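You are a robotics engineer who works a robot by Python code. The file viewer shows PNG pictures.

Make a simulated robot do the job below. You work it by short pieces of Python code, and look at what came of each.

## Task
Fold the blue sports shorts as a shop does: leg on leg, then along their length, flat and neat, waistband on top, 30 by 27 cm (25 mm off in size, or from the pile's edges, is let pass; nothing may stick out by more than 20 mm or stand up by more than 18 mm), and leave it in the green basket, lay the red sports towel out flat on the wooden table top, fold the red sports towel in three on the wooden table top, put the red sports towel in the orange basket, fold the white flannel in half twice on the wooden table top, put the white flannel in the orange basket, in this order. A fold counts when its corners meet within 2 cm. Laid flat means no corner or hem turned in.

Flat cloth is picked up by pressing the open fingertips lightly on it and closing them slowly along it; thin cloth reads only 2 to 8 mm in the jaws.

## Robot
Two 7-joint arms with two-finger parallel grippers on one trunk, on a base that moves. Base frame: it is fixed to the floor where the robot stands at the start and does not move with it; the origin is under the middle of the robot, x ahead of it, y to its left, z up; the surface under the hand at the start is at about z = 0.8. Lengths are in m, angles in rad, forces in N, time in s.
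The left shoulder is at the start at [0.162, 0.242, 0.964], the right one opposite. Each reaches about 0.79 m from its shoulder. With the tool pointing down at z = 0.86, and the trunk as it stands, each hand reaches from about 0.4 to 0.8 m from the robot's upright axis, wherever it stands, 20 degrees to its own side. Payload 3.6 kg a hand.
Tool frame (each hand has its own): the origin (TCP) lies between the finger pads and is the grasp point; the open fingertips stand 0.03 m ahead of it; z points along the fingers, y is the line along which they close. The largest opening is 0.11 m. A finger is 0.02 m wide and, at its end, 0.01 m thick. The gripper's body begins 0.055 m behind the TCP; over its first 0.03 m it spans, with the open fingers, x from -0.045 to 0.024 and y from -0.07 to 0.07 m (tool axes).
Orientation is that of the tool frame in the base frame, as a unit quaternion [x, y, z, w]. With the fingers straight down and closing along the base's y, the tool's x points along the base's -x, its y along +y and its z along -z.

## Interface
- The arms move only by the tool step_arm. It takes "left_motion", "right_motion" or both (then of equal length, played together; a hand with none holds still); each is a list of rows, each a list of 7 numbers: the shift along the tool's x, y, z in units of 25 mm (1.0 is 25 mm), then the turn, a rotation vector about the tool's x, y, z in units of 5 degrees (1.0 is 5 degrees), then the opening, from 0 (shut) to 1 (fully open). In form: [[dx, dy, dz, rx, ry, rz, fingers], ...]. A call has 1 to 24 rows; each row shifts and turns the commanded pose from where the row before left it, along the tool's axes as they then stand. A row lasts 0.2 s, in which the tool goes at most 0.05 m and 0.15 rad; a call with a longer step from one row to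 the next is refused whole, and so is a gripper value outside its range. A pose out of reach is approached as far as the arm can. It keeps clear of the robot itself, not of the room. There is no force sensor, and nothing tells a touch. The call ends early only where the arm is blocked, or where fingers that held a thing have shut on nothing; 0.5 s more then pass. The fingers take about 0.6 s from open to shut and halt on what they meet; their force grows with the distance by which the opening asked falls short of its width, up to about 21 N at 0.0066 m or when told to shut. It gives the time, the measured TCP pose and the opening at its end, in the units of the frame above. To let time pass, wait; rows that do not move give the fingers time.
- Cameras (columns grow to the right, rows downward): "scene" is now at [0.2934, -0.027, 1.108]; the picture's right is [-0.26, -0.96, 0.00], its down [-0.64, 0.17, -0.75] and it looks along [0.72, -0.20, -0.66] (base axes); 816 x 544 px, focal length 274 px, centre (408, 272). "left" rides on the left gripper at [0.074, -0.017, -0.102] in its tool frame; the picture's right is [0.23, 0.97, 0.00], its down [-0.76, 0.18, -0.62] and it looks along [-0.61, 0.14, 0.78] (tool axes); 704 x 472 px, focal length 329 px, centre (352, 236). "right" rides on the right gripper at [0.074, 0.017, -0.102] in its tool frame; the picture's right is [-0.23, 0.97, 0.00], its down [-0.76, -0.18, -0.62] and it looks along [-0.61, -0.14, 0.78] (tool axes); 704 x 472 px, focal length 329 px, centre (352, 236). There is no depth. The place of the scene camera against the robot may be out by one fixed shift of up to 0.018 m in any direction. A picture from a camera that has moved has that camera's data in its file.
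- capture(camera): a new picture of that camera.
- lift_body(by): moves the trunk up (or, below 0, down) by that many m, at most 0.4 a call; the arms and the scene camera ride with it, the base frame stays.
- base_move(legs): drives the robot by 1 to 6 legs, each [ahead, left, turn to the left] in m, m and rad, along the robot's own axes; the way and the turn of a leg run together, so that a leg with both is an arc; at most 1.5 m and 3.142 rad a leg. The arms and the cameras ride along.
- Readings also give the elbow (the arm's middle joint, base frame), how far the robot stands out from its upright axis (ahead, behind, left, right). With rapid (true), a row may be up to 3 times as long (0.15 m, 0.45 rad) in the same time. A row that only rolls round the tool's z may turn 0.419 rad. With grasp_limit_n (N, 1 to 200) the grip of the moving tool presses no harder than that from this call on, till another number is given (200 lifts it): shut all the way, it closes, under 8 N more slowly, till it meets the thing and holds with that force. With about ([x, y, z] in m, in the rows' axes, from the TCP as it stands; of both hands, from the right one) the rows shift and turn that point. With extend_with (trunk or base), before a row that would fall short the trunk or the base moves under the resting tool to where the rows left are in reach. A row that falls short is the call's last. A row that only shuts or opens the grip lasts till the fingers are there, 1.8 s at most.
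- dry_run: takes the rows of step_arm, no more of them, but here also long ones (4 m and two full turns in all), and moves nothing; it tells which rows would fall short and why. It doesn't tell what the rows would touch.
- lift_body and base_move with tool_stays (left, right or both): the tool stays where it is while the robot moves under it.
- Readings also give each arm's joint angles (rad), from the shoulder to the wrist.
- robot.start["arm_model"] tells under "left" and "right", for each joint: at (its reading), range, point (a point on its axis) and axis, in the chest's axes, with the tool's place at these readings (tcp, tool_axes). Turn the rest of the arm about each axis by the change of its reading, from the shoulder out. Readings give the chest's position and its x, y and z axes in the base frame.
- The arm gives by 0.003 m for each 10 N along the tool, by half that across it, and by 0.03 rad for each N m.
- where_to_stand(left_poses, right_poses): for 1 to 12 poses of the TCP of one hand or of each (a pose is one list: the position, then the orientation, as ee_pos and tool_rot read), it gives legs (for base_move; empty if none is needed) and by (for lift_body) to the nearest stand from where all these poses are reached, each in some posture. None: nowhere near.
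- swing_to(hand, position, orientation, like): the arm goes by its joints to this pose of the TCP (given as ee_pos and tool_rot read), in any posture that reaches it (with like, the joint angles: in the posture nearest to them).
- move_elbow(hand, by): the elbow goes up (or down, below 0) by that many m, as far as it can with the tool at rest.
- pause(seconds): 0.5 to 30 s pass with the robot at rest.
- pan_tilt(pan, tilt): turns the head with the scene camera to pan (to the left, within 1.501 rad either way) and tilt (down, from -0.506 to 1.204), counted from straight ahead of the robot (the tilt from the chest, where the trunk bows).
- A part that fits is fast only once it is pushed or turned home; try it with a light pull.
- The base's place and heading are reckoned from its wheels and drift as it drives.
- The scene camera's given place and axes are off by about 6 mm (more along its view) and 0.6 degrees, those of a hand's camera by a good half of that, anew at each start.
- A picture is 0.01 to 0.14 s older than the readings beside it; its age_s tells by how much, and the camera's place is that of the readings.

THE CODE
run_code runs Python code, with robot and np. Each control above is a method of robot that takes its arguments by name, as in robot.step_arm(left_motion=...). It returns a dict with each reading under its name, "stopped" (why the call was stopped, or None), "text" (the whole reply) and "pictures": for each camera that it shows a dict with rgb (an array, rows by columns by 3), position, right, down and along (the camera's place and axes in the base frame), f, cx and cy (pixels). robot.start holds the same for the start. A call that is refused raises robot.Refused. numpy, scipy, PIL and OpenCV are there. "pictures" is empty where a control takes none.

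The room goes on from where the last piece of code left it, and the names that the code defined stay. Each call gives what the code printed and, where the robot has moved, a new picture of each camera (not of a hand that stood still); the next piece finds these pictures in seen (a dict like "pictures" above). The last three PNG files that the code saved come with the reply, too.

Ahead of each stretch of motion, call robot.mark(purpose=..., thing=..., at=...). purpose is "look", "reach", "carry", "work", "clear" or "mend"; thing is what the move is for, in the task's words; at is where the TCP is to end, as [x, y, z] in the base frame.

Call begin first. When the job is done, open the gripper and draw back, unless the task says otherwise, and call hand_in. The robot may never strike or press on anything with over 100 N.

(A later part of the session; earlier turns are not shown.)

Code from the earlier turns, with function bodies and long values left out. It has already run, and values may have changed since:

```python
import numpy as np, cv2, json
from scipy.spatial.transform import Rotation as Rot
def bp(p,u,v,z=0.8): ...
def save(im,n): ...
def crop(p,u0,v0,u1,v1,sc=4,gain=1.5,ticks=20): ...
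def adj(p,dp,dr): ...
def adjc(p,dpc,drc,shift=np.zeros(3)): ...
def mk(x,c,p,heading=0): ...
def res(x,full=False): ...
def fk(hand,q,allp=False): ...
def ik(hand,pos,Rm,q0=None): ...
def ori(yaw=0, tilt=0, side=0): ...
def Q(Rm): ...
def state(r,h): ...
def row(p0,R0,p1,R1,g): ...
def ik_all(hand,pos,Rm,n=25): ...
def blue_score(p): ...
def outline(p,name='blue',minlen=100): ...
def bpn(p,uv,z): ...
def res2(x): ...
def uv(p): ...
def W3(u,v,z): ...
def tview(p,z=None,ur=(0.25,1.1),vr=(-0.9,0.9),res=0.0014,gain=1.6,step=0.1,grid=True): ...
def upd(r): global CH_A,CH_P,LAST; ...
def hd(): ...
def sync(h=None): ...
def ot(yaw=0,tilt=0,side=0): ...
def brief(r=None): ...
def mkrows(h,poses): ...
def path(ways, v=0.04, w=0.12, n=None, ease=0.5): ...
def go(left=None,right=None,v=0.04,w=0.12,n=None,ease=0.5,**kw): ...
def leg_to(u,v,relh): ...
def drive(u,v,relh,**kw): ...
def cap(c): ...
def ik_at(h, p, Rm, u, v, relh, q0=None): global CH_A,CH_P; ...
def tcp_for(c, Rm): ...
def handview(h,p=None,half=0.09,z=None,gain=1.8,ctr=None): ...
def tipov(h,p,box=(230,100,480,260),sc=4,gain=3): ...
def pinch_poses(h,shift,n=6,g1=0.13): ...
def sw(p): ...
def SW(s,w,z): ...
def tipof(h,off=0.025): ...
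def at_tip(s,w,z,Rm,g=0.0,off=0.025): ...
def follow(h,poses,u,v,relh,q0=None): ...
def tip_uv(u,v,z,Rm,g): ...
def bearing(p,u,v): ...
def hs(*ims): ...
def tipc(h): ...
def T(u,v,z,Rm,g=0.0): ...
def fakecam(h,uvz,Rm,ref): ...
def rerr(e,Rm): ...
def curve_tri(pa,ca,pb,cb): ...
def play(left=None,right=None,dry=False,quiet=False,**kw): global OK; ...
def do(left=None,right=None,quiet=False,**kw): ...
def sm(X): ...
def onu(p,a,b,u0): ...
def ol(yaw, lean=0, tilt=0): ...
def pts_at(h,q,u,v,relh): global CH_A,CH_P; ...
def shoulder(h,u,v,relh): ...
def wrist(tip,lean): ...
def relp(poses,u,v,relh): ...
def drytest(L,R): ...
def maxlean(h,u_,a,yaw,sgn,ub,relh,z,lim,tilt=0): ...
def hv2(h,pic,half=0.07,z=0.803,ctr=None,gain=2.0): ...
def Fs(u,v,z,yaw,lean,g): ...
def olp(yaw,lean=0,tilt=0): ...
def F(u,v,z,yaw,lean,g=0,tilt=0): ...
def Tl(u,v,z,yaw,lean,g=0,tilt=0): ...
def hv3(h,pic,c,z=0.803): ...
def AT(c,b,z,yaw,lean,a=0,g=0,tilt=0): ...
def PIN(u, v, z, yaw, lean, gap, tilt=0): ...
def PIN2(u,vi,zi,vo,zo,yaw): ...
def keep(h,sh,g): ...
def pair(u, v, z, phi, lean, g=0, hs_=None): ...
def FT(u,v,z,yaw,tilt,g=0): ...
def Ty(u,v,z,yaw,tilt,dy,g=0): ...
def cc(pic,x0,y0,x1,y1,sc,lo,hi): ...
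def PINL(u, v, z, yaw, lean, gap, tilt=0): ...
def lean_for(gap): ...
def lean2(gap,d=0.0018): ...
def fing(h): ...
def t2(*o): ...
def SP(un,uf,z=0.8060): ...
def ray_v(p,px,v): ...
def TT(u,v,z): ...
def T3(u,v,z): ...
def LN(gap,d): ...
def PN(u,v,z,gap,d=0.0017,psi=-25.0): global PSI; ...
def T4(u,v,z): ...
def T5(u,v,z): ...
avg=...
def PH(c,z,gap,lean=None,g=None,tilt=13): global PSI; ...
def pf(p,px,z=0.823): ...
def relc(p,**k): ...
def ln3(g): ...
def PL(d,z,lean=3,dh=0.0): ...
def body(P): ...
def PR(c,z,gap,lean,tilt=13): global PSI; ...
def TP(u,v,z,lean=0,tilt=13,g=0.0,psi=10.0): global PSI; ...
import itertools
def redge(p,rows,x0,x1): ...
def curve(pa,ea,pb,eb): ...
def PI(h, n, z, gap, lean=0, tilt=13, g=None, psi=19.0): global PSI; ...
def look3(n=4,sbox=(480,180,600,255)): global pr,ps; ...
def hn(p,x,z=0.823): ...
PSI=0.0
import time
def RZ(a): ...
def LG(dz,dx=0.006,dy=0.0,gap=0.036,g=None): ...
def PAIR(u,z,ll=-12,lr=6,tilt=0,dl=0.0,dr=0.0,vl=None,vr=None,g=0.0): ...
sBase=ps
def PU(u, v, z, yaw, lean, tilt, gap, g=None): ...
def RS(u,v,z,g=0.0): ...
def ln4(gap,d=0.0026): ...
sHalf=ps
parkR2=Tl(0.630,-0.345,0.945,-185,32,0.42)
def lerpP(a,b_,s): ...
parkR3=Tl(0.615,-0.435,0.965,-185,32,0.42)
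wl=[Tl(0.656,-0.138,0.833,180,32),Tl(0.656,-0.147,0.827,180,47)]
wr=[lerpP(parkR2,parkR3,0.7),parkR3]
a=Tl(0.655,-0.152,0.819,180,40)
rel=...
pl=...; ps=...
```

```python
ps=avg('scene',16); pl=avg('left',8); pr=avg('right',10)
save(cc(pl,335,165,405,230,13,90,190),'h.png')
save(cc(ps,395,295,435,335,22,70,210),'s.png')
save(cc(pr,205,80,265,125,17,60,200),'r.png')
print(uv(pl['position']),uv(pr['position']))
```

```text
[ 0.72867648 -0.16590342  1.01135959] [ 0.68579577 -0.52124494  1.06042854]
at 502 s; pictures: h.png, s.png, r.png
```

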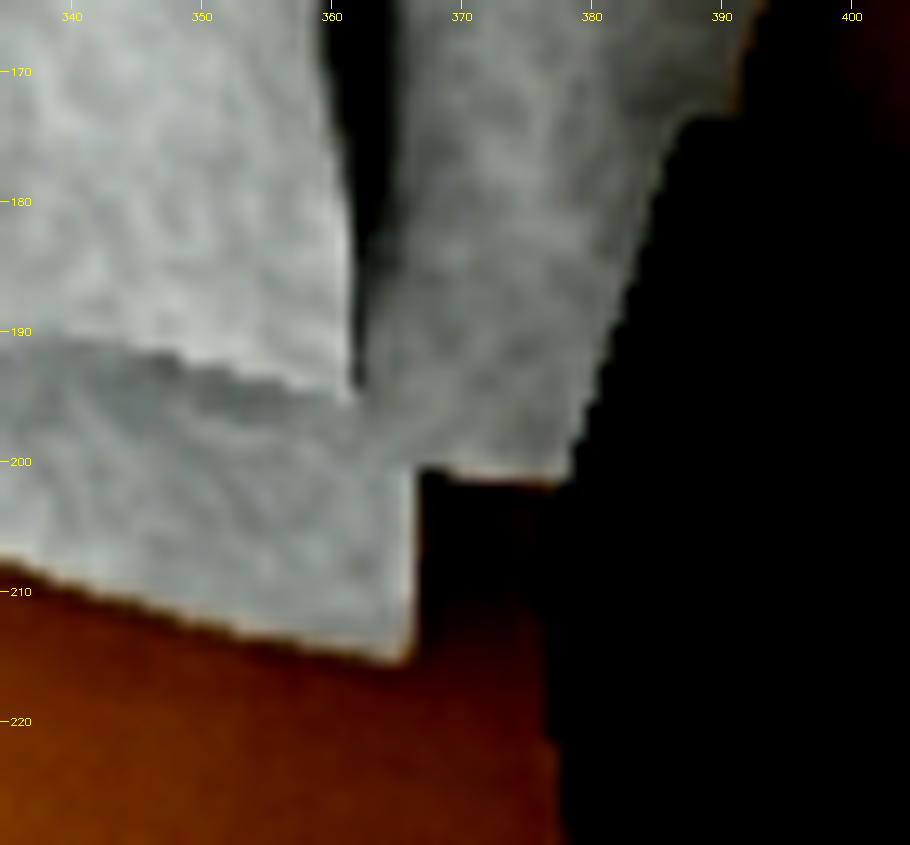

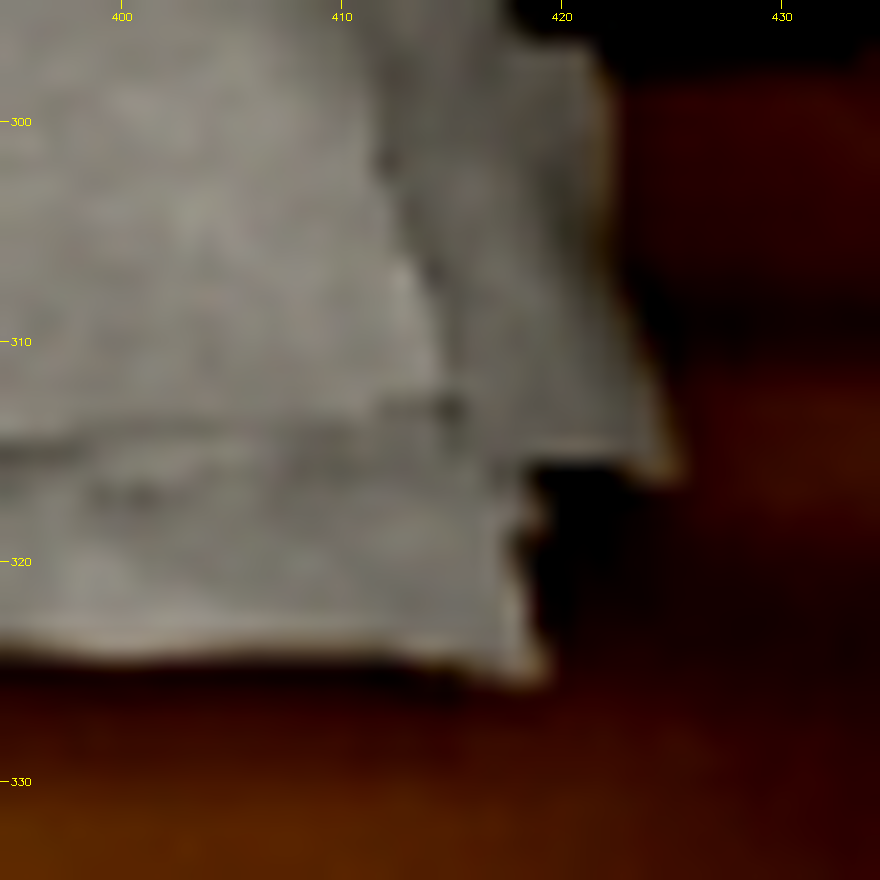

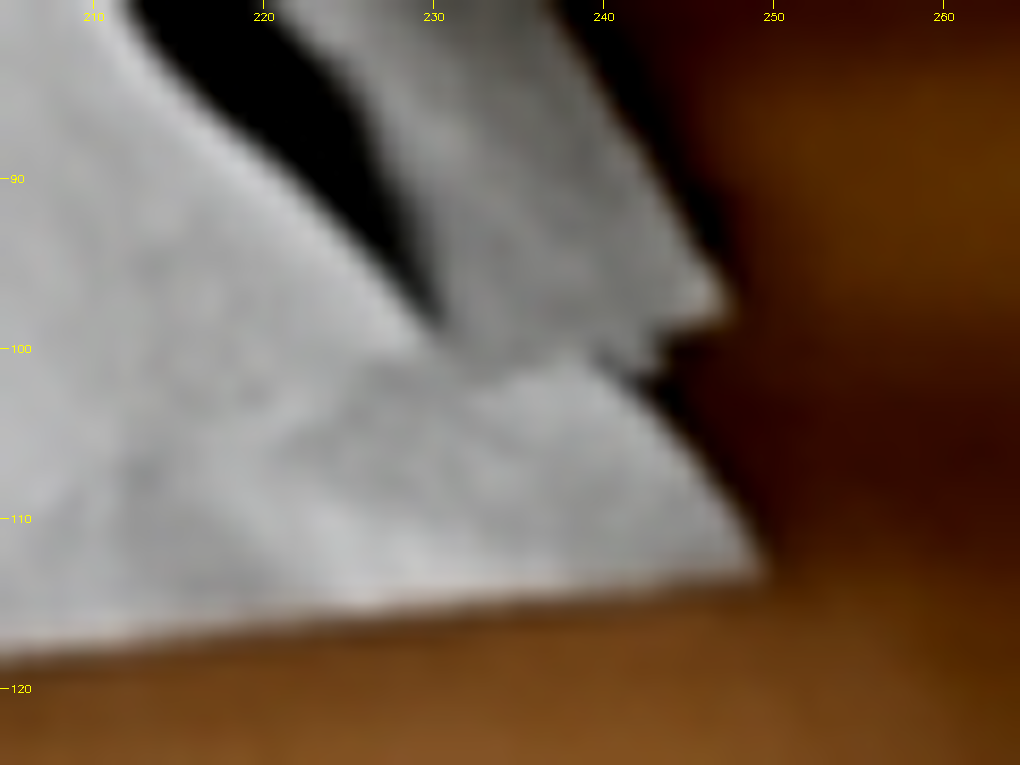

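```python
obs=dict(top=[(ps,414.8,312.6),(pl,362,195.5),(pr,231,100.3)],second=[(ps,419.4,325.7),(pl,366.3,215.7),(pr,249.8,113.5)],third=[(ps,425.6,316.4),(pr,247.8,98.2)],bottom=[(ps,419.2,318.3),(pr,243.8,101.8)])
Cs={k:t2(obs[k][0],obs[k][-1])[0] for k in obs}
for k in obs: print(k,Cs[k],t2(*obs[k]))
for a_,b_ in itertools.combinations(Cs,2): print(a_,b_,round(1000*np.linalg.norm((Cs[a_]-Cs[b_])[:2]),1),round(1000*np.linalg.norm(Cs[a_]-Cs[b_]),1))
save(np.hstack([tview(pl,0.806,(0.57,0.76),(-0.21,-0.02),res=0.00025,step=0.02,gain=1.25),tview(ps,0.806,(0.57,0.76),(-0.21,-0.02),res=0.00025,step=0.02,gain=1.25)]),'t.png')
```

```text
top [ 0.6175 -0.1589  0.8142] (array([ 0.6171, -0.1619,  0.8162]), [array([ 1.2, -1.1]), array([-4.3, -2.3]), array([1.9, 1.8])])
second [ 0.5952 -0.1669  0.8038] (array([ 0.5951, -0.1695,  0.8055]), [array([ 0.7, -1.6]), array([-3.5, -1.6]), array([2.5, 2. ])])
third [ 0.6137 -0.1799  0.8059] (array([ 0.6137, -0.1799,  0.8059]), [array([-0.6, -1.1]), array([2. , 1.3])])
bottom [ 0.6103 -0.1673  0.8044] (array([ 0.6103, -0.1673,  0.8044]), [array([-0.5, -1. ]), array([1.7, 1.2])])
top second 23.7 25.9
top third 21.3 22.9
top bottom 11.1 14.8
second third 22.6 22.7
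second bottom 15.1 15.1
third bottom 13.1 13.1
at 502 s; pictures: t.png
```

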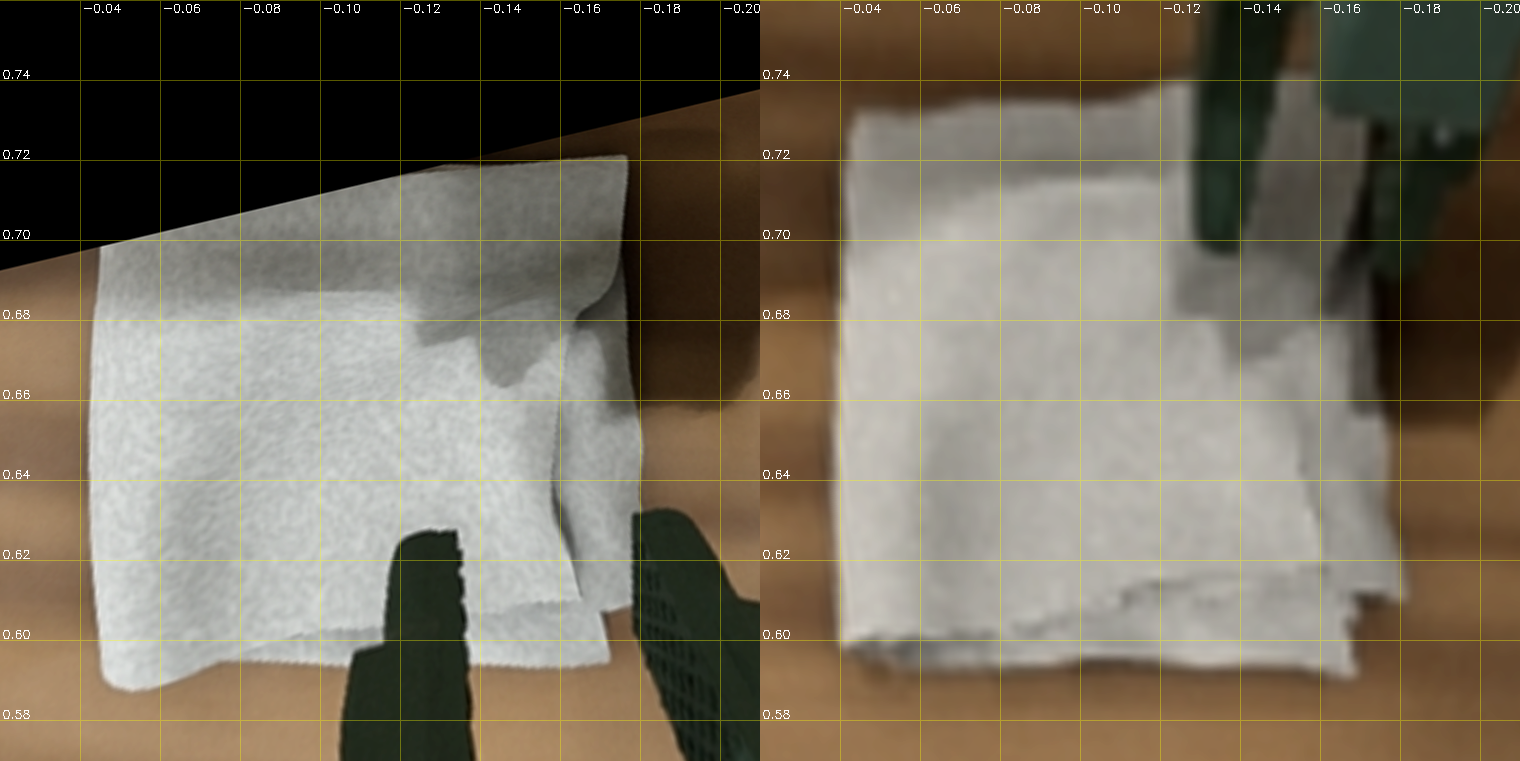

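```python
def SQ(pN,ang,gap,zN,dz,g=None,yaw0=-180):
    # pN: centre of the bottom edge of the pinning finger's inner face; ang: direction (deg from +u) from it to the other finger; dz: how much higher the other finger stands
    d=W3(np.cos(np.radians(ang)),np.sin(np.radians(ang)),0)
    psi=(ang+90+90)%180-90          # turn of the closing axis from v
    R0=RZ(psi)@ot(yaw0,0,0)
    ax=np.cross(d,[0,0,1.0]); a=np.arcsin(np.clip(dz/(gap+0.008),-0.2,0.2))
    Rt=Rot.from_rotvec(ax*a).as_matrix(); Rm=Rt@R0; dd=Rt@d
    assert abs(abs(Rm[:,1]@dd)-1)<1e-6
    c=W3(pN[0],pN[1],zN)+dd*gap/2
    return (c-0.03*Rm[:,2],Rm,gap/0.11 if g is None else g)
pN=np.array([0.601,-0.152])
H=SQ(pN,-34.5,0.038,0.826,0.002); print(np.round(uv(H[1][:,0]),2),np.round(uv(H[1][:,1]),3),np.round(uv(H[0]),4))
parkL=Tl(0.635,0.085,0.915,175,-22,0.42)
wl=[Tl(0.652,-0.09,0.905,180,0,0.3),Tl(0.645,0.0,0.915,178,-12,0.38),parkL,parkL]
wr=[Tl(0.615,-0.41,0.96,-178,28,0.40),Tl(0.615,-0.32,0.935,-160,18,0.37),Tl(0.616,-0.21,0.875,-135,6,0.35),H]
robot.mark(purpose='work',thing='white flannel',at=[float(x) for x in SQ(pN,-34.5,0.038,0.802,0.002)[0]])
do(left=wl,right=wr,v=0.03,w=0.13)
ps=avg('scene',4); pl=avg('left',3); pr=avg('right',6)
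save(crop(pr,200,20,520,290,sc=4,gain=1.4),'h.png')
save(tview(pr,0.805,(0.57,0.72),(-0.21,-0.06),res=0.00016,step=0.01,gain=1.3),'t.png')
```

```text
[0.57 0.82 0.  ] [ 0.823 -0.566  0.043] [ 0.6156 -0.162   0.8568]
left uv [0.6349 0.0959 0.9425] err mm [-0.1 -0.3 -0.3] rot err [ 0.2 -0.1 -0.1] gap 0.0444 q [1.27, 1.18, -1.19, 2.04, -1.96, 1.58, 0.25] elbow [0.42 0.36 1.11]
right uv [ 0.616  -0.1612  0.8572] err mm [0.5 0.8 0.4] rot err [-0.  -0.   0.2] gap 0.0388 q [1.69, 0.18, -1.91, 1.77, -2.17, 1.51, 0.22] elbow [ 0.59 -0.43  1.14]
t 505.3 base uv [ 0.2041 -0.1597] rel heading -0.03 chest z 1.1719 stopped None
at 505 s; pictures: scene, right, left, h.png, t.png
```

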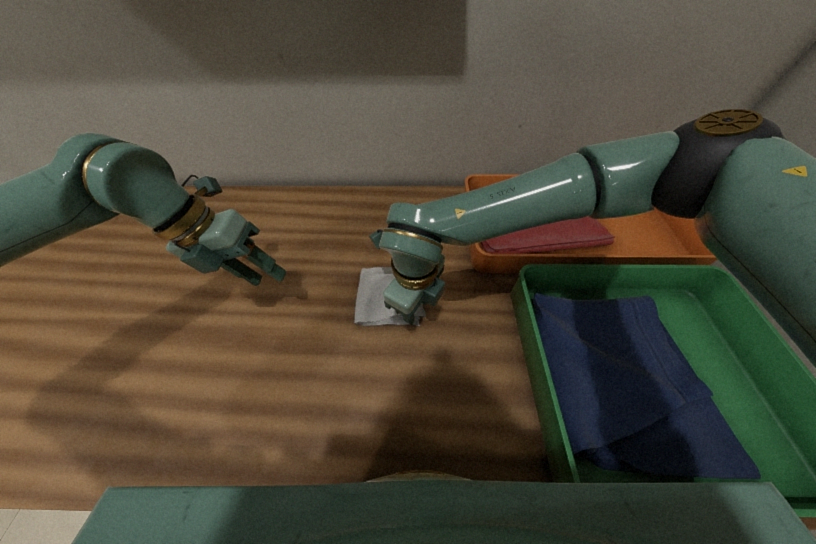

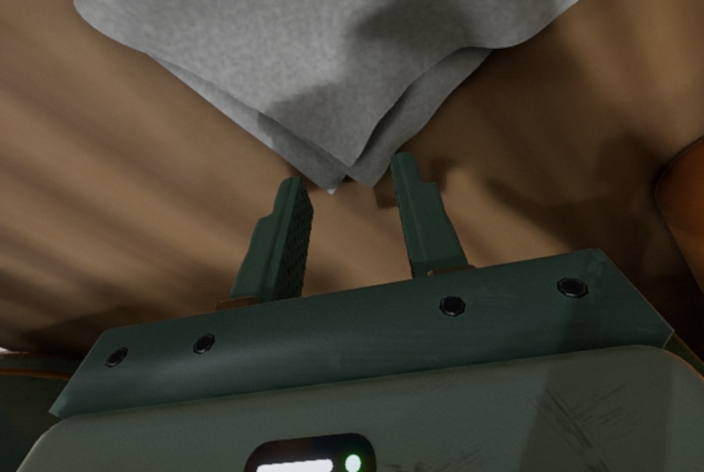

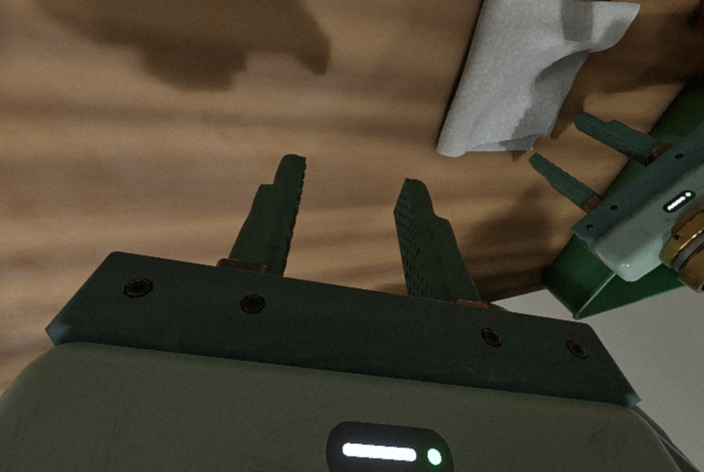

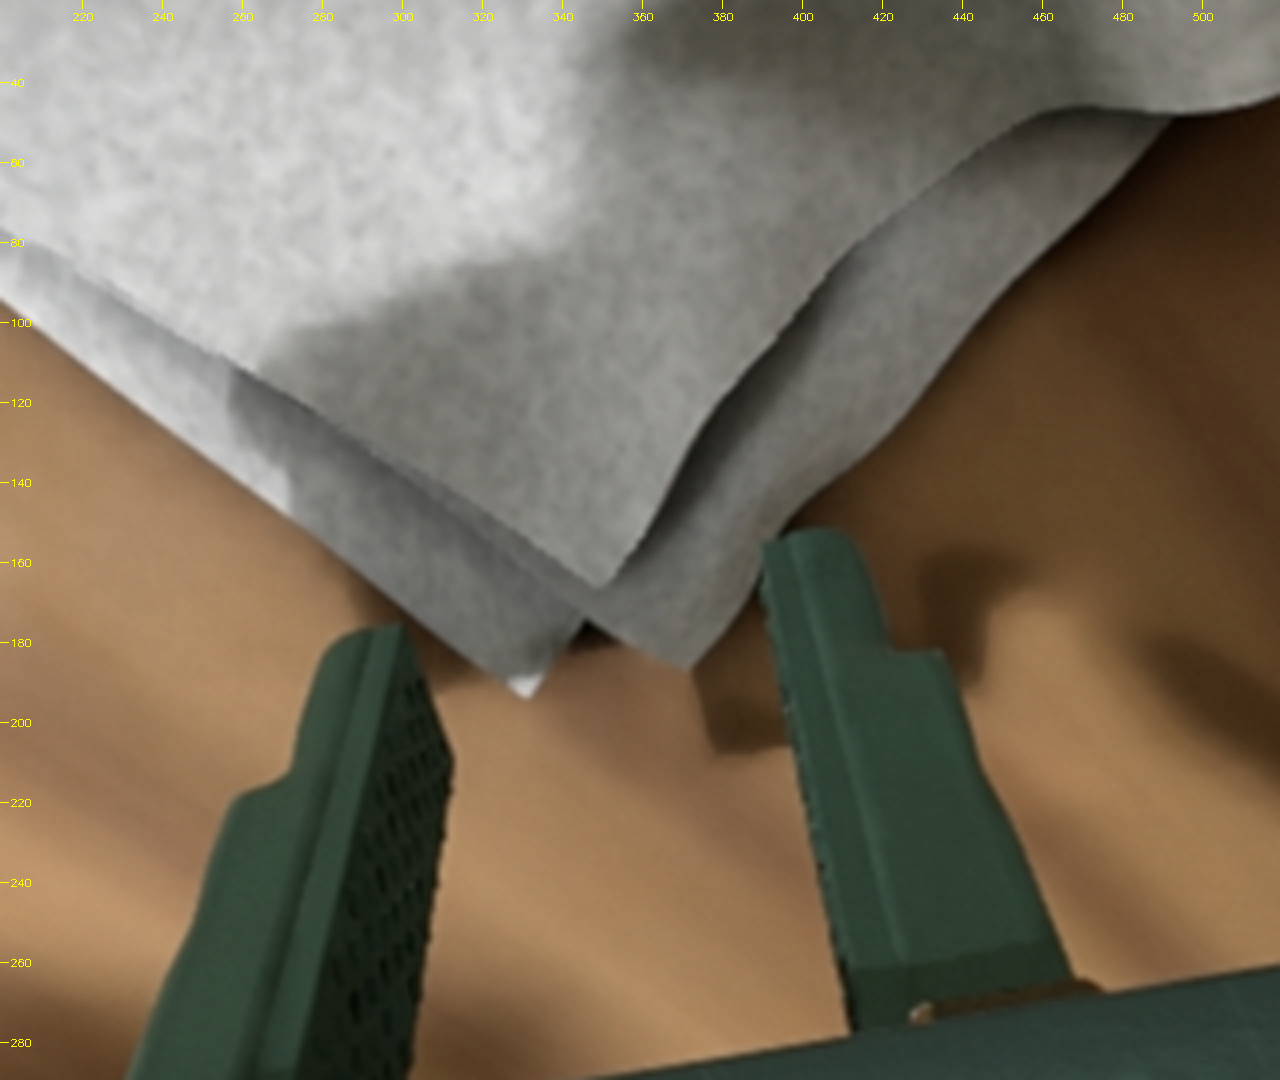

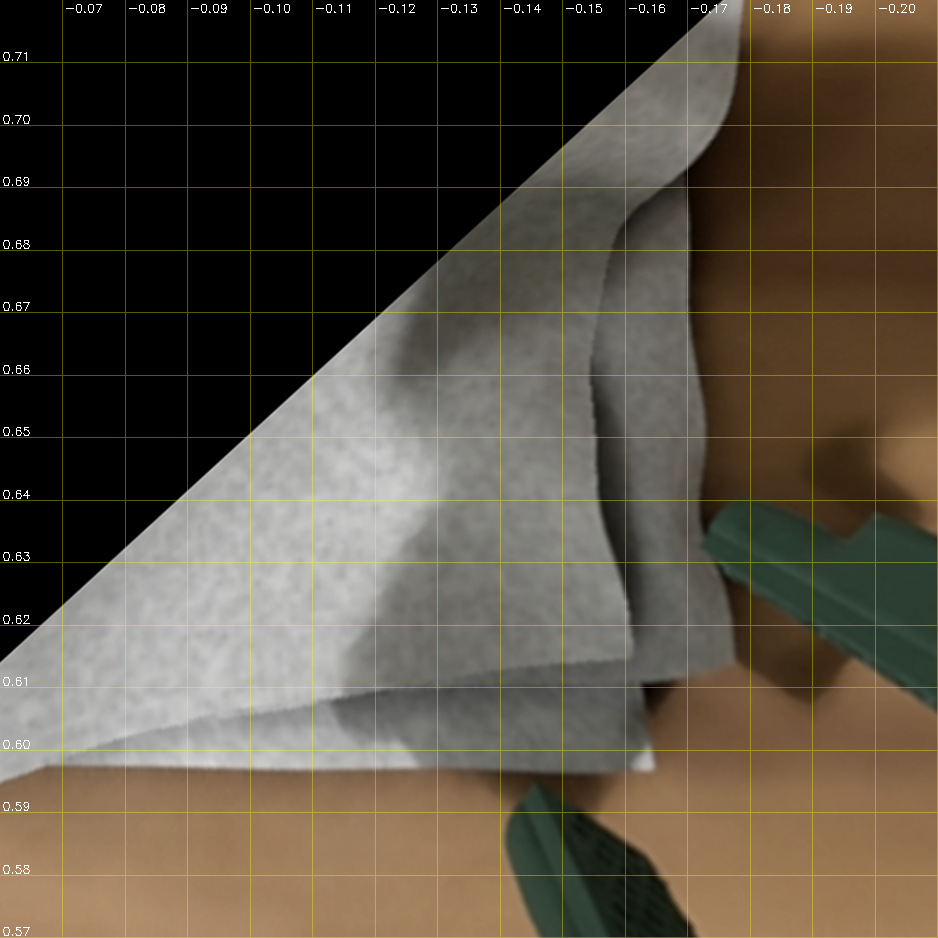

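```python
pG=pr
def RT(u,v,z,g=0.0,lean=0): return Tl(u,v,z,-180,lean,g)
robot.mark(purpose='work',thing='white flannel',at=[float(x) for x in RT(0.626,-0.177,0.802)[0]])
do(right=[Tl(0.622,-0.172,0.826,-155,0,0.12),RT(0.626,-0.178,0.815)],v=0.02,w=0.14)
pr=avg('right',6)
save(crop(pr,200,20,520,290,sc=4,gain=1.4),'h.png')
save(tview(pr,0.804,(0.57,0.72),(-0.21,-0.06),res=0.00016,step=0.01,gain=1.3),'t.png')
```

```text
left uv [0.635  0.0958 0.9425] err mm [-0.  -0.4 -0.3] rot err [ 0.3 -0.1 -0. ] gap 0.0444 q [1.27, 1.18, -1.19, 2.04, -1.96, 1.58, 0.25] elbow [0.42 0.36 1.11]
right uv [ 0.6269 -0.1771  0.8457] err mm [0.9 0.9 0.7] rot err [ 0.1  0.1 -0.1] gap 0.0 q [1.54, 0.26, -1.78, 1.74, -2.28, 1.61, 1.04] elbow [ 0.59 -0.46  1.11]
t 507.5 base uv [ 0.2041 -0.1597] rel heading -0.03 chest z 1.1719 stopped None
at 508 s; pictures: scene, right, h.png, t.png
```

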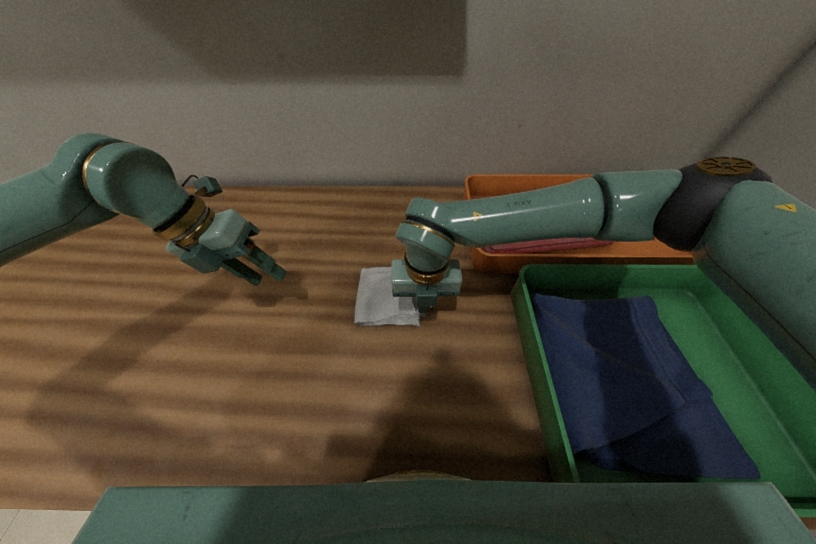

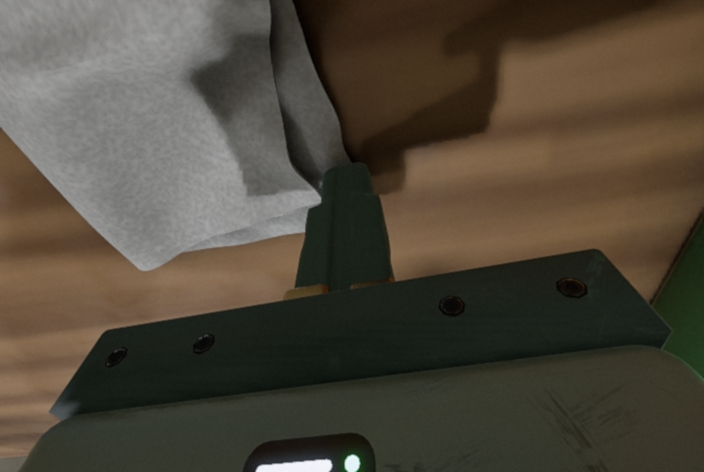

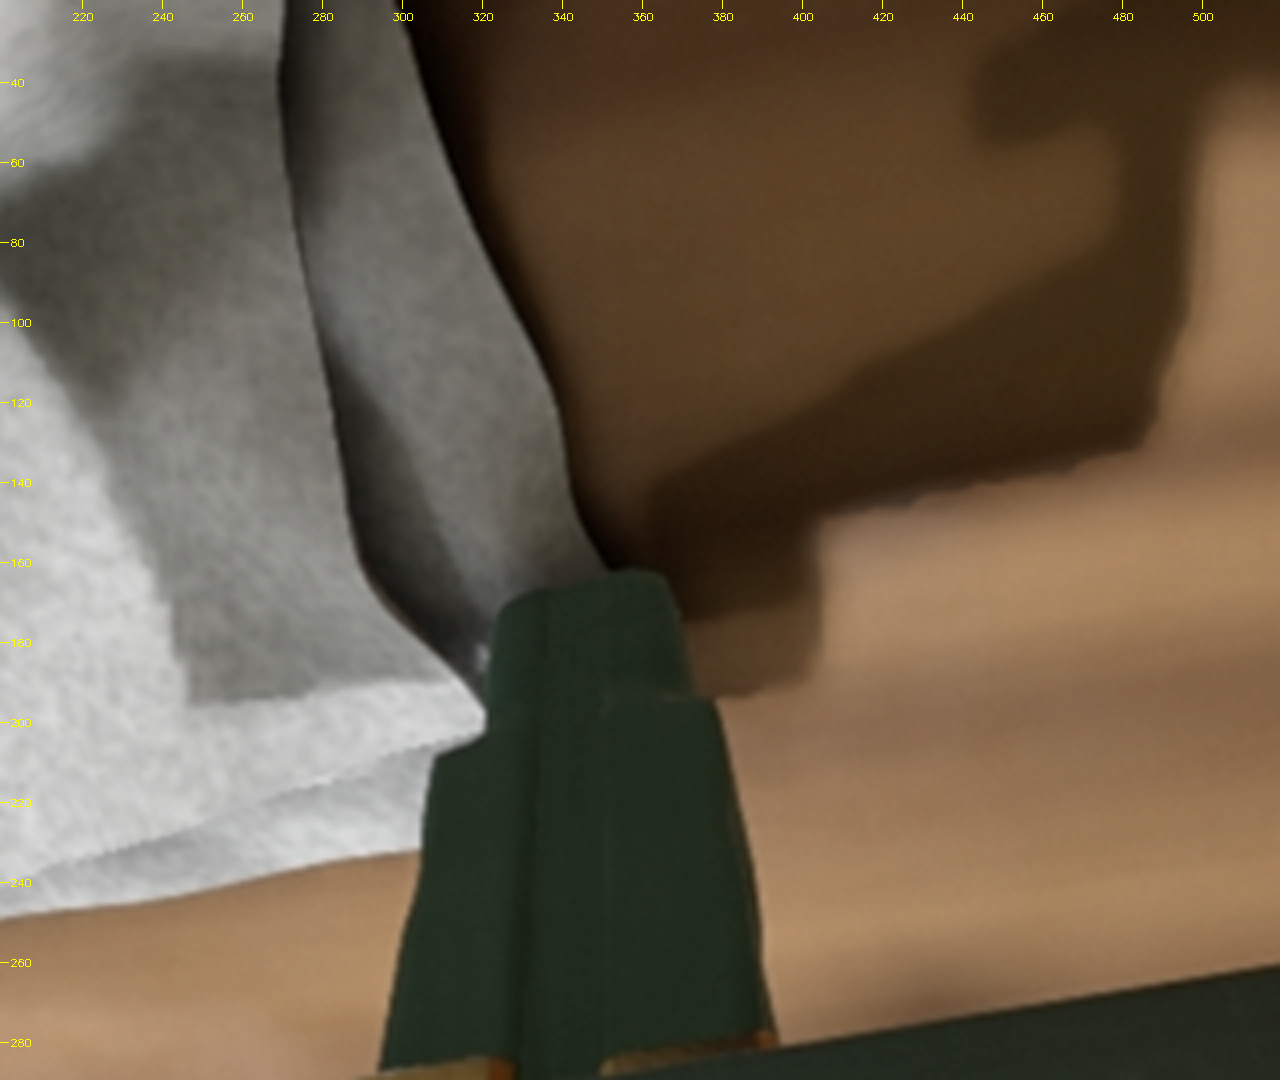

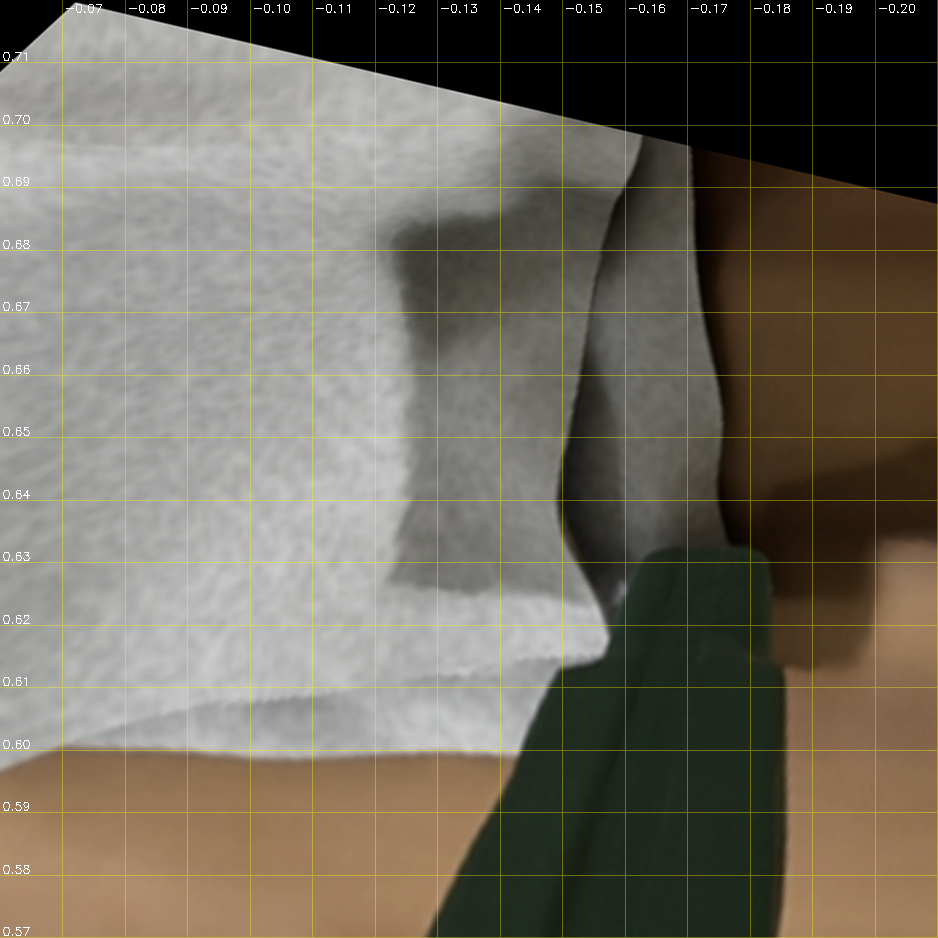

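```python
pH=pr; sH=avg('scene',10)
do(right=[RT(0.626,-0.178,0.8015)],v=0.008)
do(right=[RT(0.6145,-0.177,0.8015)],v=0.004)
pr=avg('right',6); ps=avg('scene',10); pl=avg('left',4)
save(tview(pr,0.804,(0.57,0.72),(-0.21,-0.06),res=0.00016,step=0.01,gain=1.3),'t.png')
save(np.hstack([cc(sH,345,255,440,335,8,60,220),cc(ps,345,255,440,335,8,60,220)]),'s.png')
```

```text
left uv [0.6349 0.0958 0.9425] err mm [-0.1 -0.4 -0.3] rot err [ 0.3  0.  -0.2] gap 0.0444 q [1.27, 1.18, -1.19, 2.04, -1.96, 1.58, 0.25] elbow [0.42 0.36 1.11]
right uv [ 0.6271 -0.1773  0.833 ] err mm [1.1 0.7 1.5] rot err [ 0.1 -0.   0.1] gap 0.0 q [1.52, 0.26, -1.79, 1.73, -2.3, 1.59, 1.04] elbow [ 0.58 -0.45  1.1 ]
t 508.4 base uv [ 0.2041 -0.1597] rel heading -0.03 chest z 1.172 stopped None
left uv [0.6348 0.0958 0.9425] err mm [-0.2 -0.5 -0.3] rot err [ 0.3  0.  -0.2] gap 0.0444 q [1.27, 1.18, -1.19, 2.04, -1.96, 1.58, 0.25] elbow [0.42 0.36 1.11]
right uv [ 0.6147 -0.176   0.8327] err mm [0.2 1.  1.2] rot err [ 0.1 -0.   0.1] gap 0.0 q [1.52, 0.26, -1.8, 1.77, -2.31, 1.6, 1.08] elbow [ 0.58 -0.46  1.1 ]
t 509.5 base uv [ 0.2041 -0.1597] rel heading -0.03 chest z 1.1719 stopped None
at 510 s; pictures: scene, right, t.png, s.png
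```

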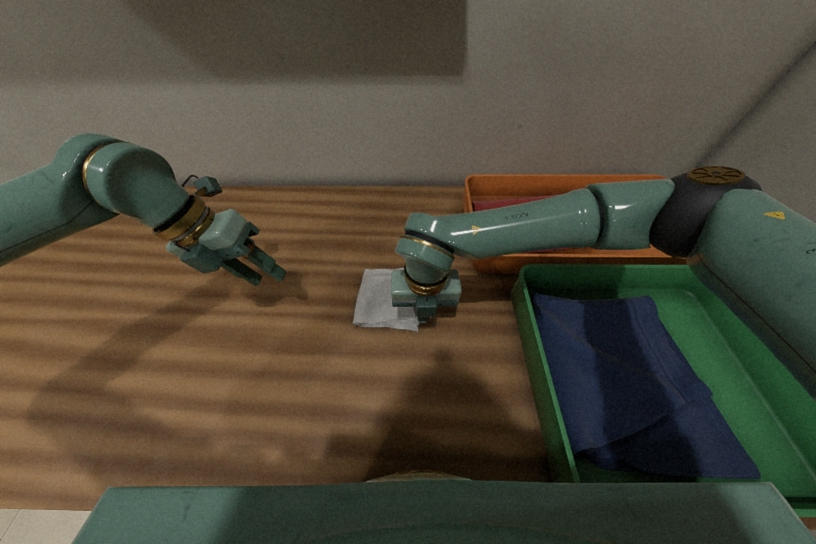

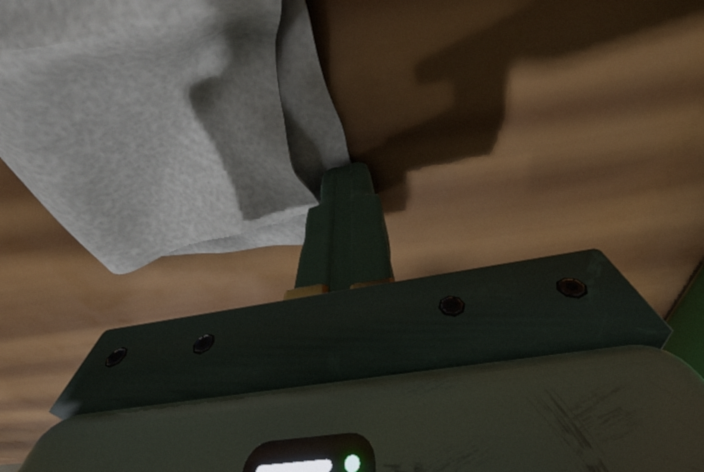

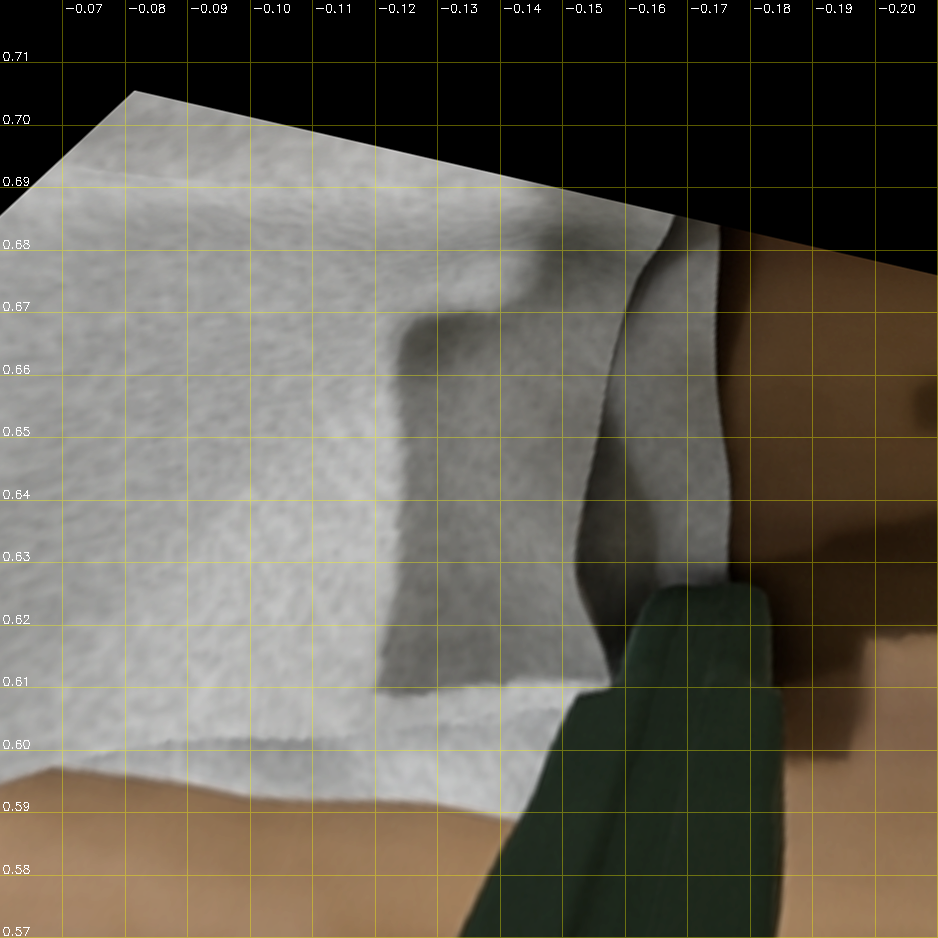

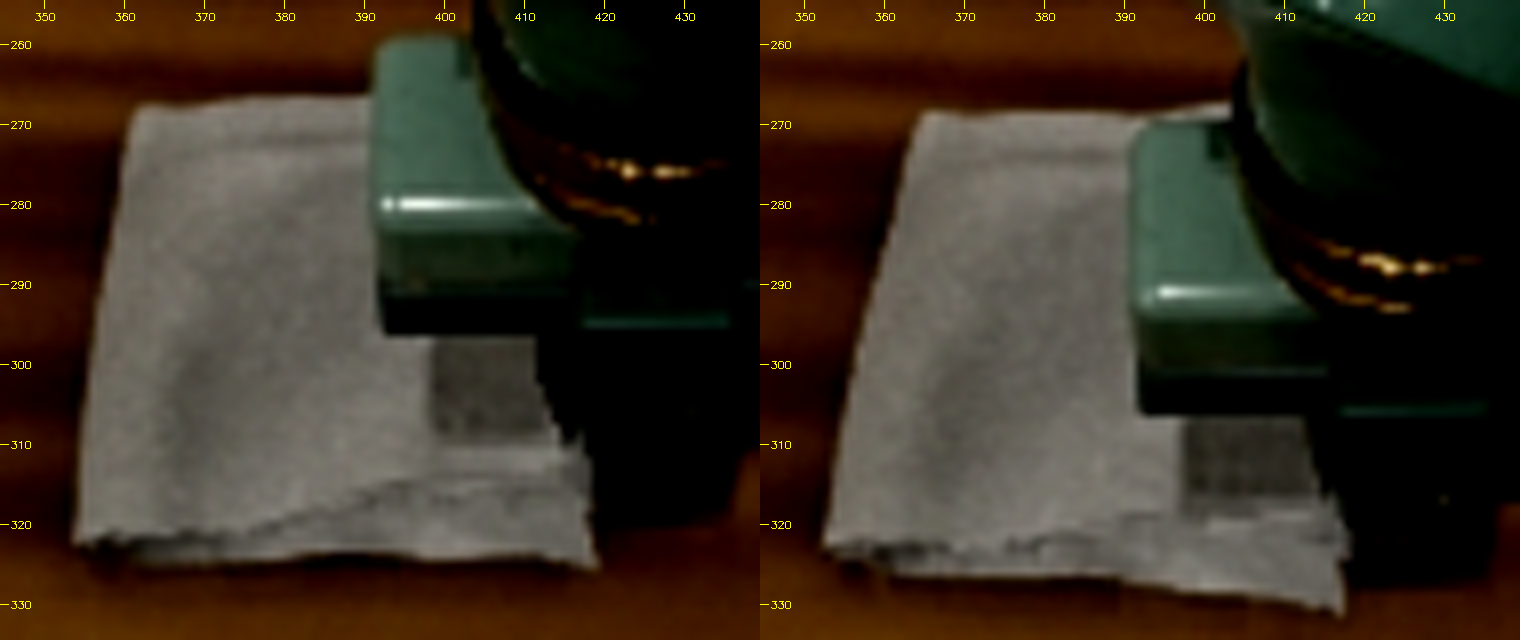

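```python
def PV(u,vo,z,gap,lean=0,g=None,psi=-4.0):
    # point = bottom edge of the right (outer) finger's inner face
    global PSI
    PSI=psi; p=PINL(u,vo,z,-180,lean,gap); PSI=0.0
    return p if g is None else (p[0],p[1],g)
w=[RT(0.616,-0.177,0.818,0.03),PV(0.626,-0.168,0.830,0.022),PV(0.630,-0.164,0.822,0.028),PV(0.630,-0.164,0.8105,0.028)]
robot.mark(purpose='work',thing='white flannel',at=[float(x) for x in w[-1][0]])
do(right=w,v=0.014,w=0.1)
def lookT(ur=(0.56,0.71),vr=(-0.21,-0.06),z=0.805):
    global pr,ps,pl
    pr=avg('right',5); ps=avg('scene',8); pl=avg('left',4)
    save(crop(pr,180,20,500,290,sc=4,gain=1.4),'h.png')
    save(tview(pr,z,ur,vr,res=0.00018,step=0.01,gain=1.3),'t.png')
    save(np.hstack([cc(ps,345,260,440,340,8,60,220),crop(pl,470,20,630,180,sc=4,gain=1.4)]),'s.png')
lookT()
```

```text
left uv [0.6349 0.0957 0.9426] err mm [-0.1 -0.5 -0.2] rot err [ 0.3  0.  -0.2] gap 0.0444 q [1.27, 1.18, -1.19, 2.04, -1.96, 1.58, 0.25] elbow [0.42 0.36 1.11]
right uv [ 0.632  -0.1491  0.8407] err mm [1.  0.9 0.2] rot err [-0.  -0.2  0. ] gap 0.0284 q [1.52, 0.17, -1.77, 1.65, -2.29, 1.62, 1.1] elbow [ 0.59 -0.43  1.1 ]
t 511.1 base uv [ 0.2041 -0.1597] rel heading -0.03 chest z 1.1719 stopped None
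at 511 s; pictures: scene, right, h.png, t.png, s.png
```

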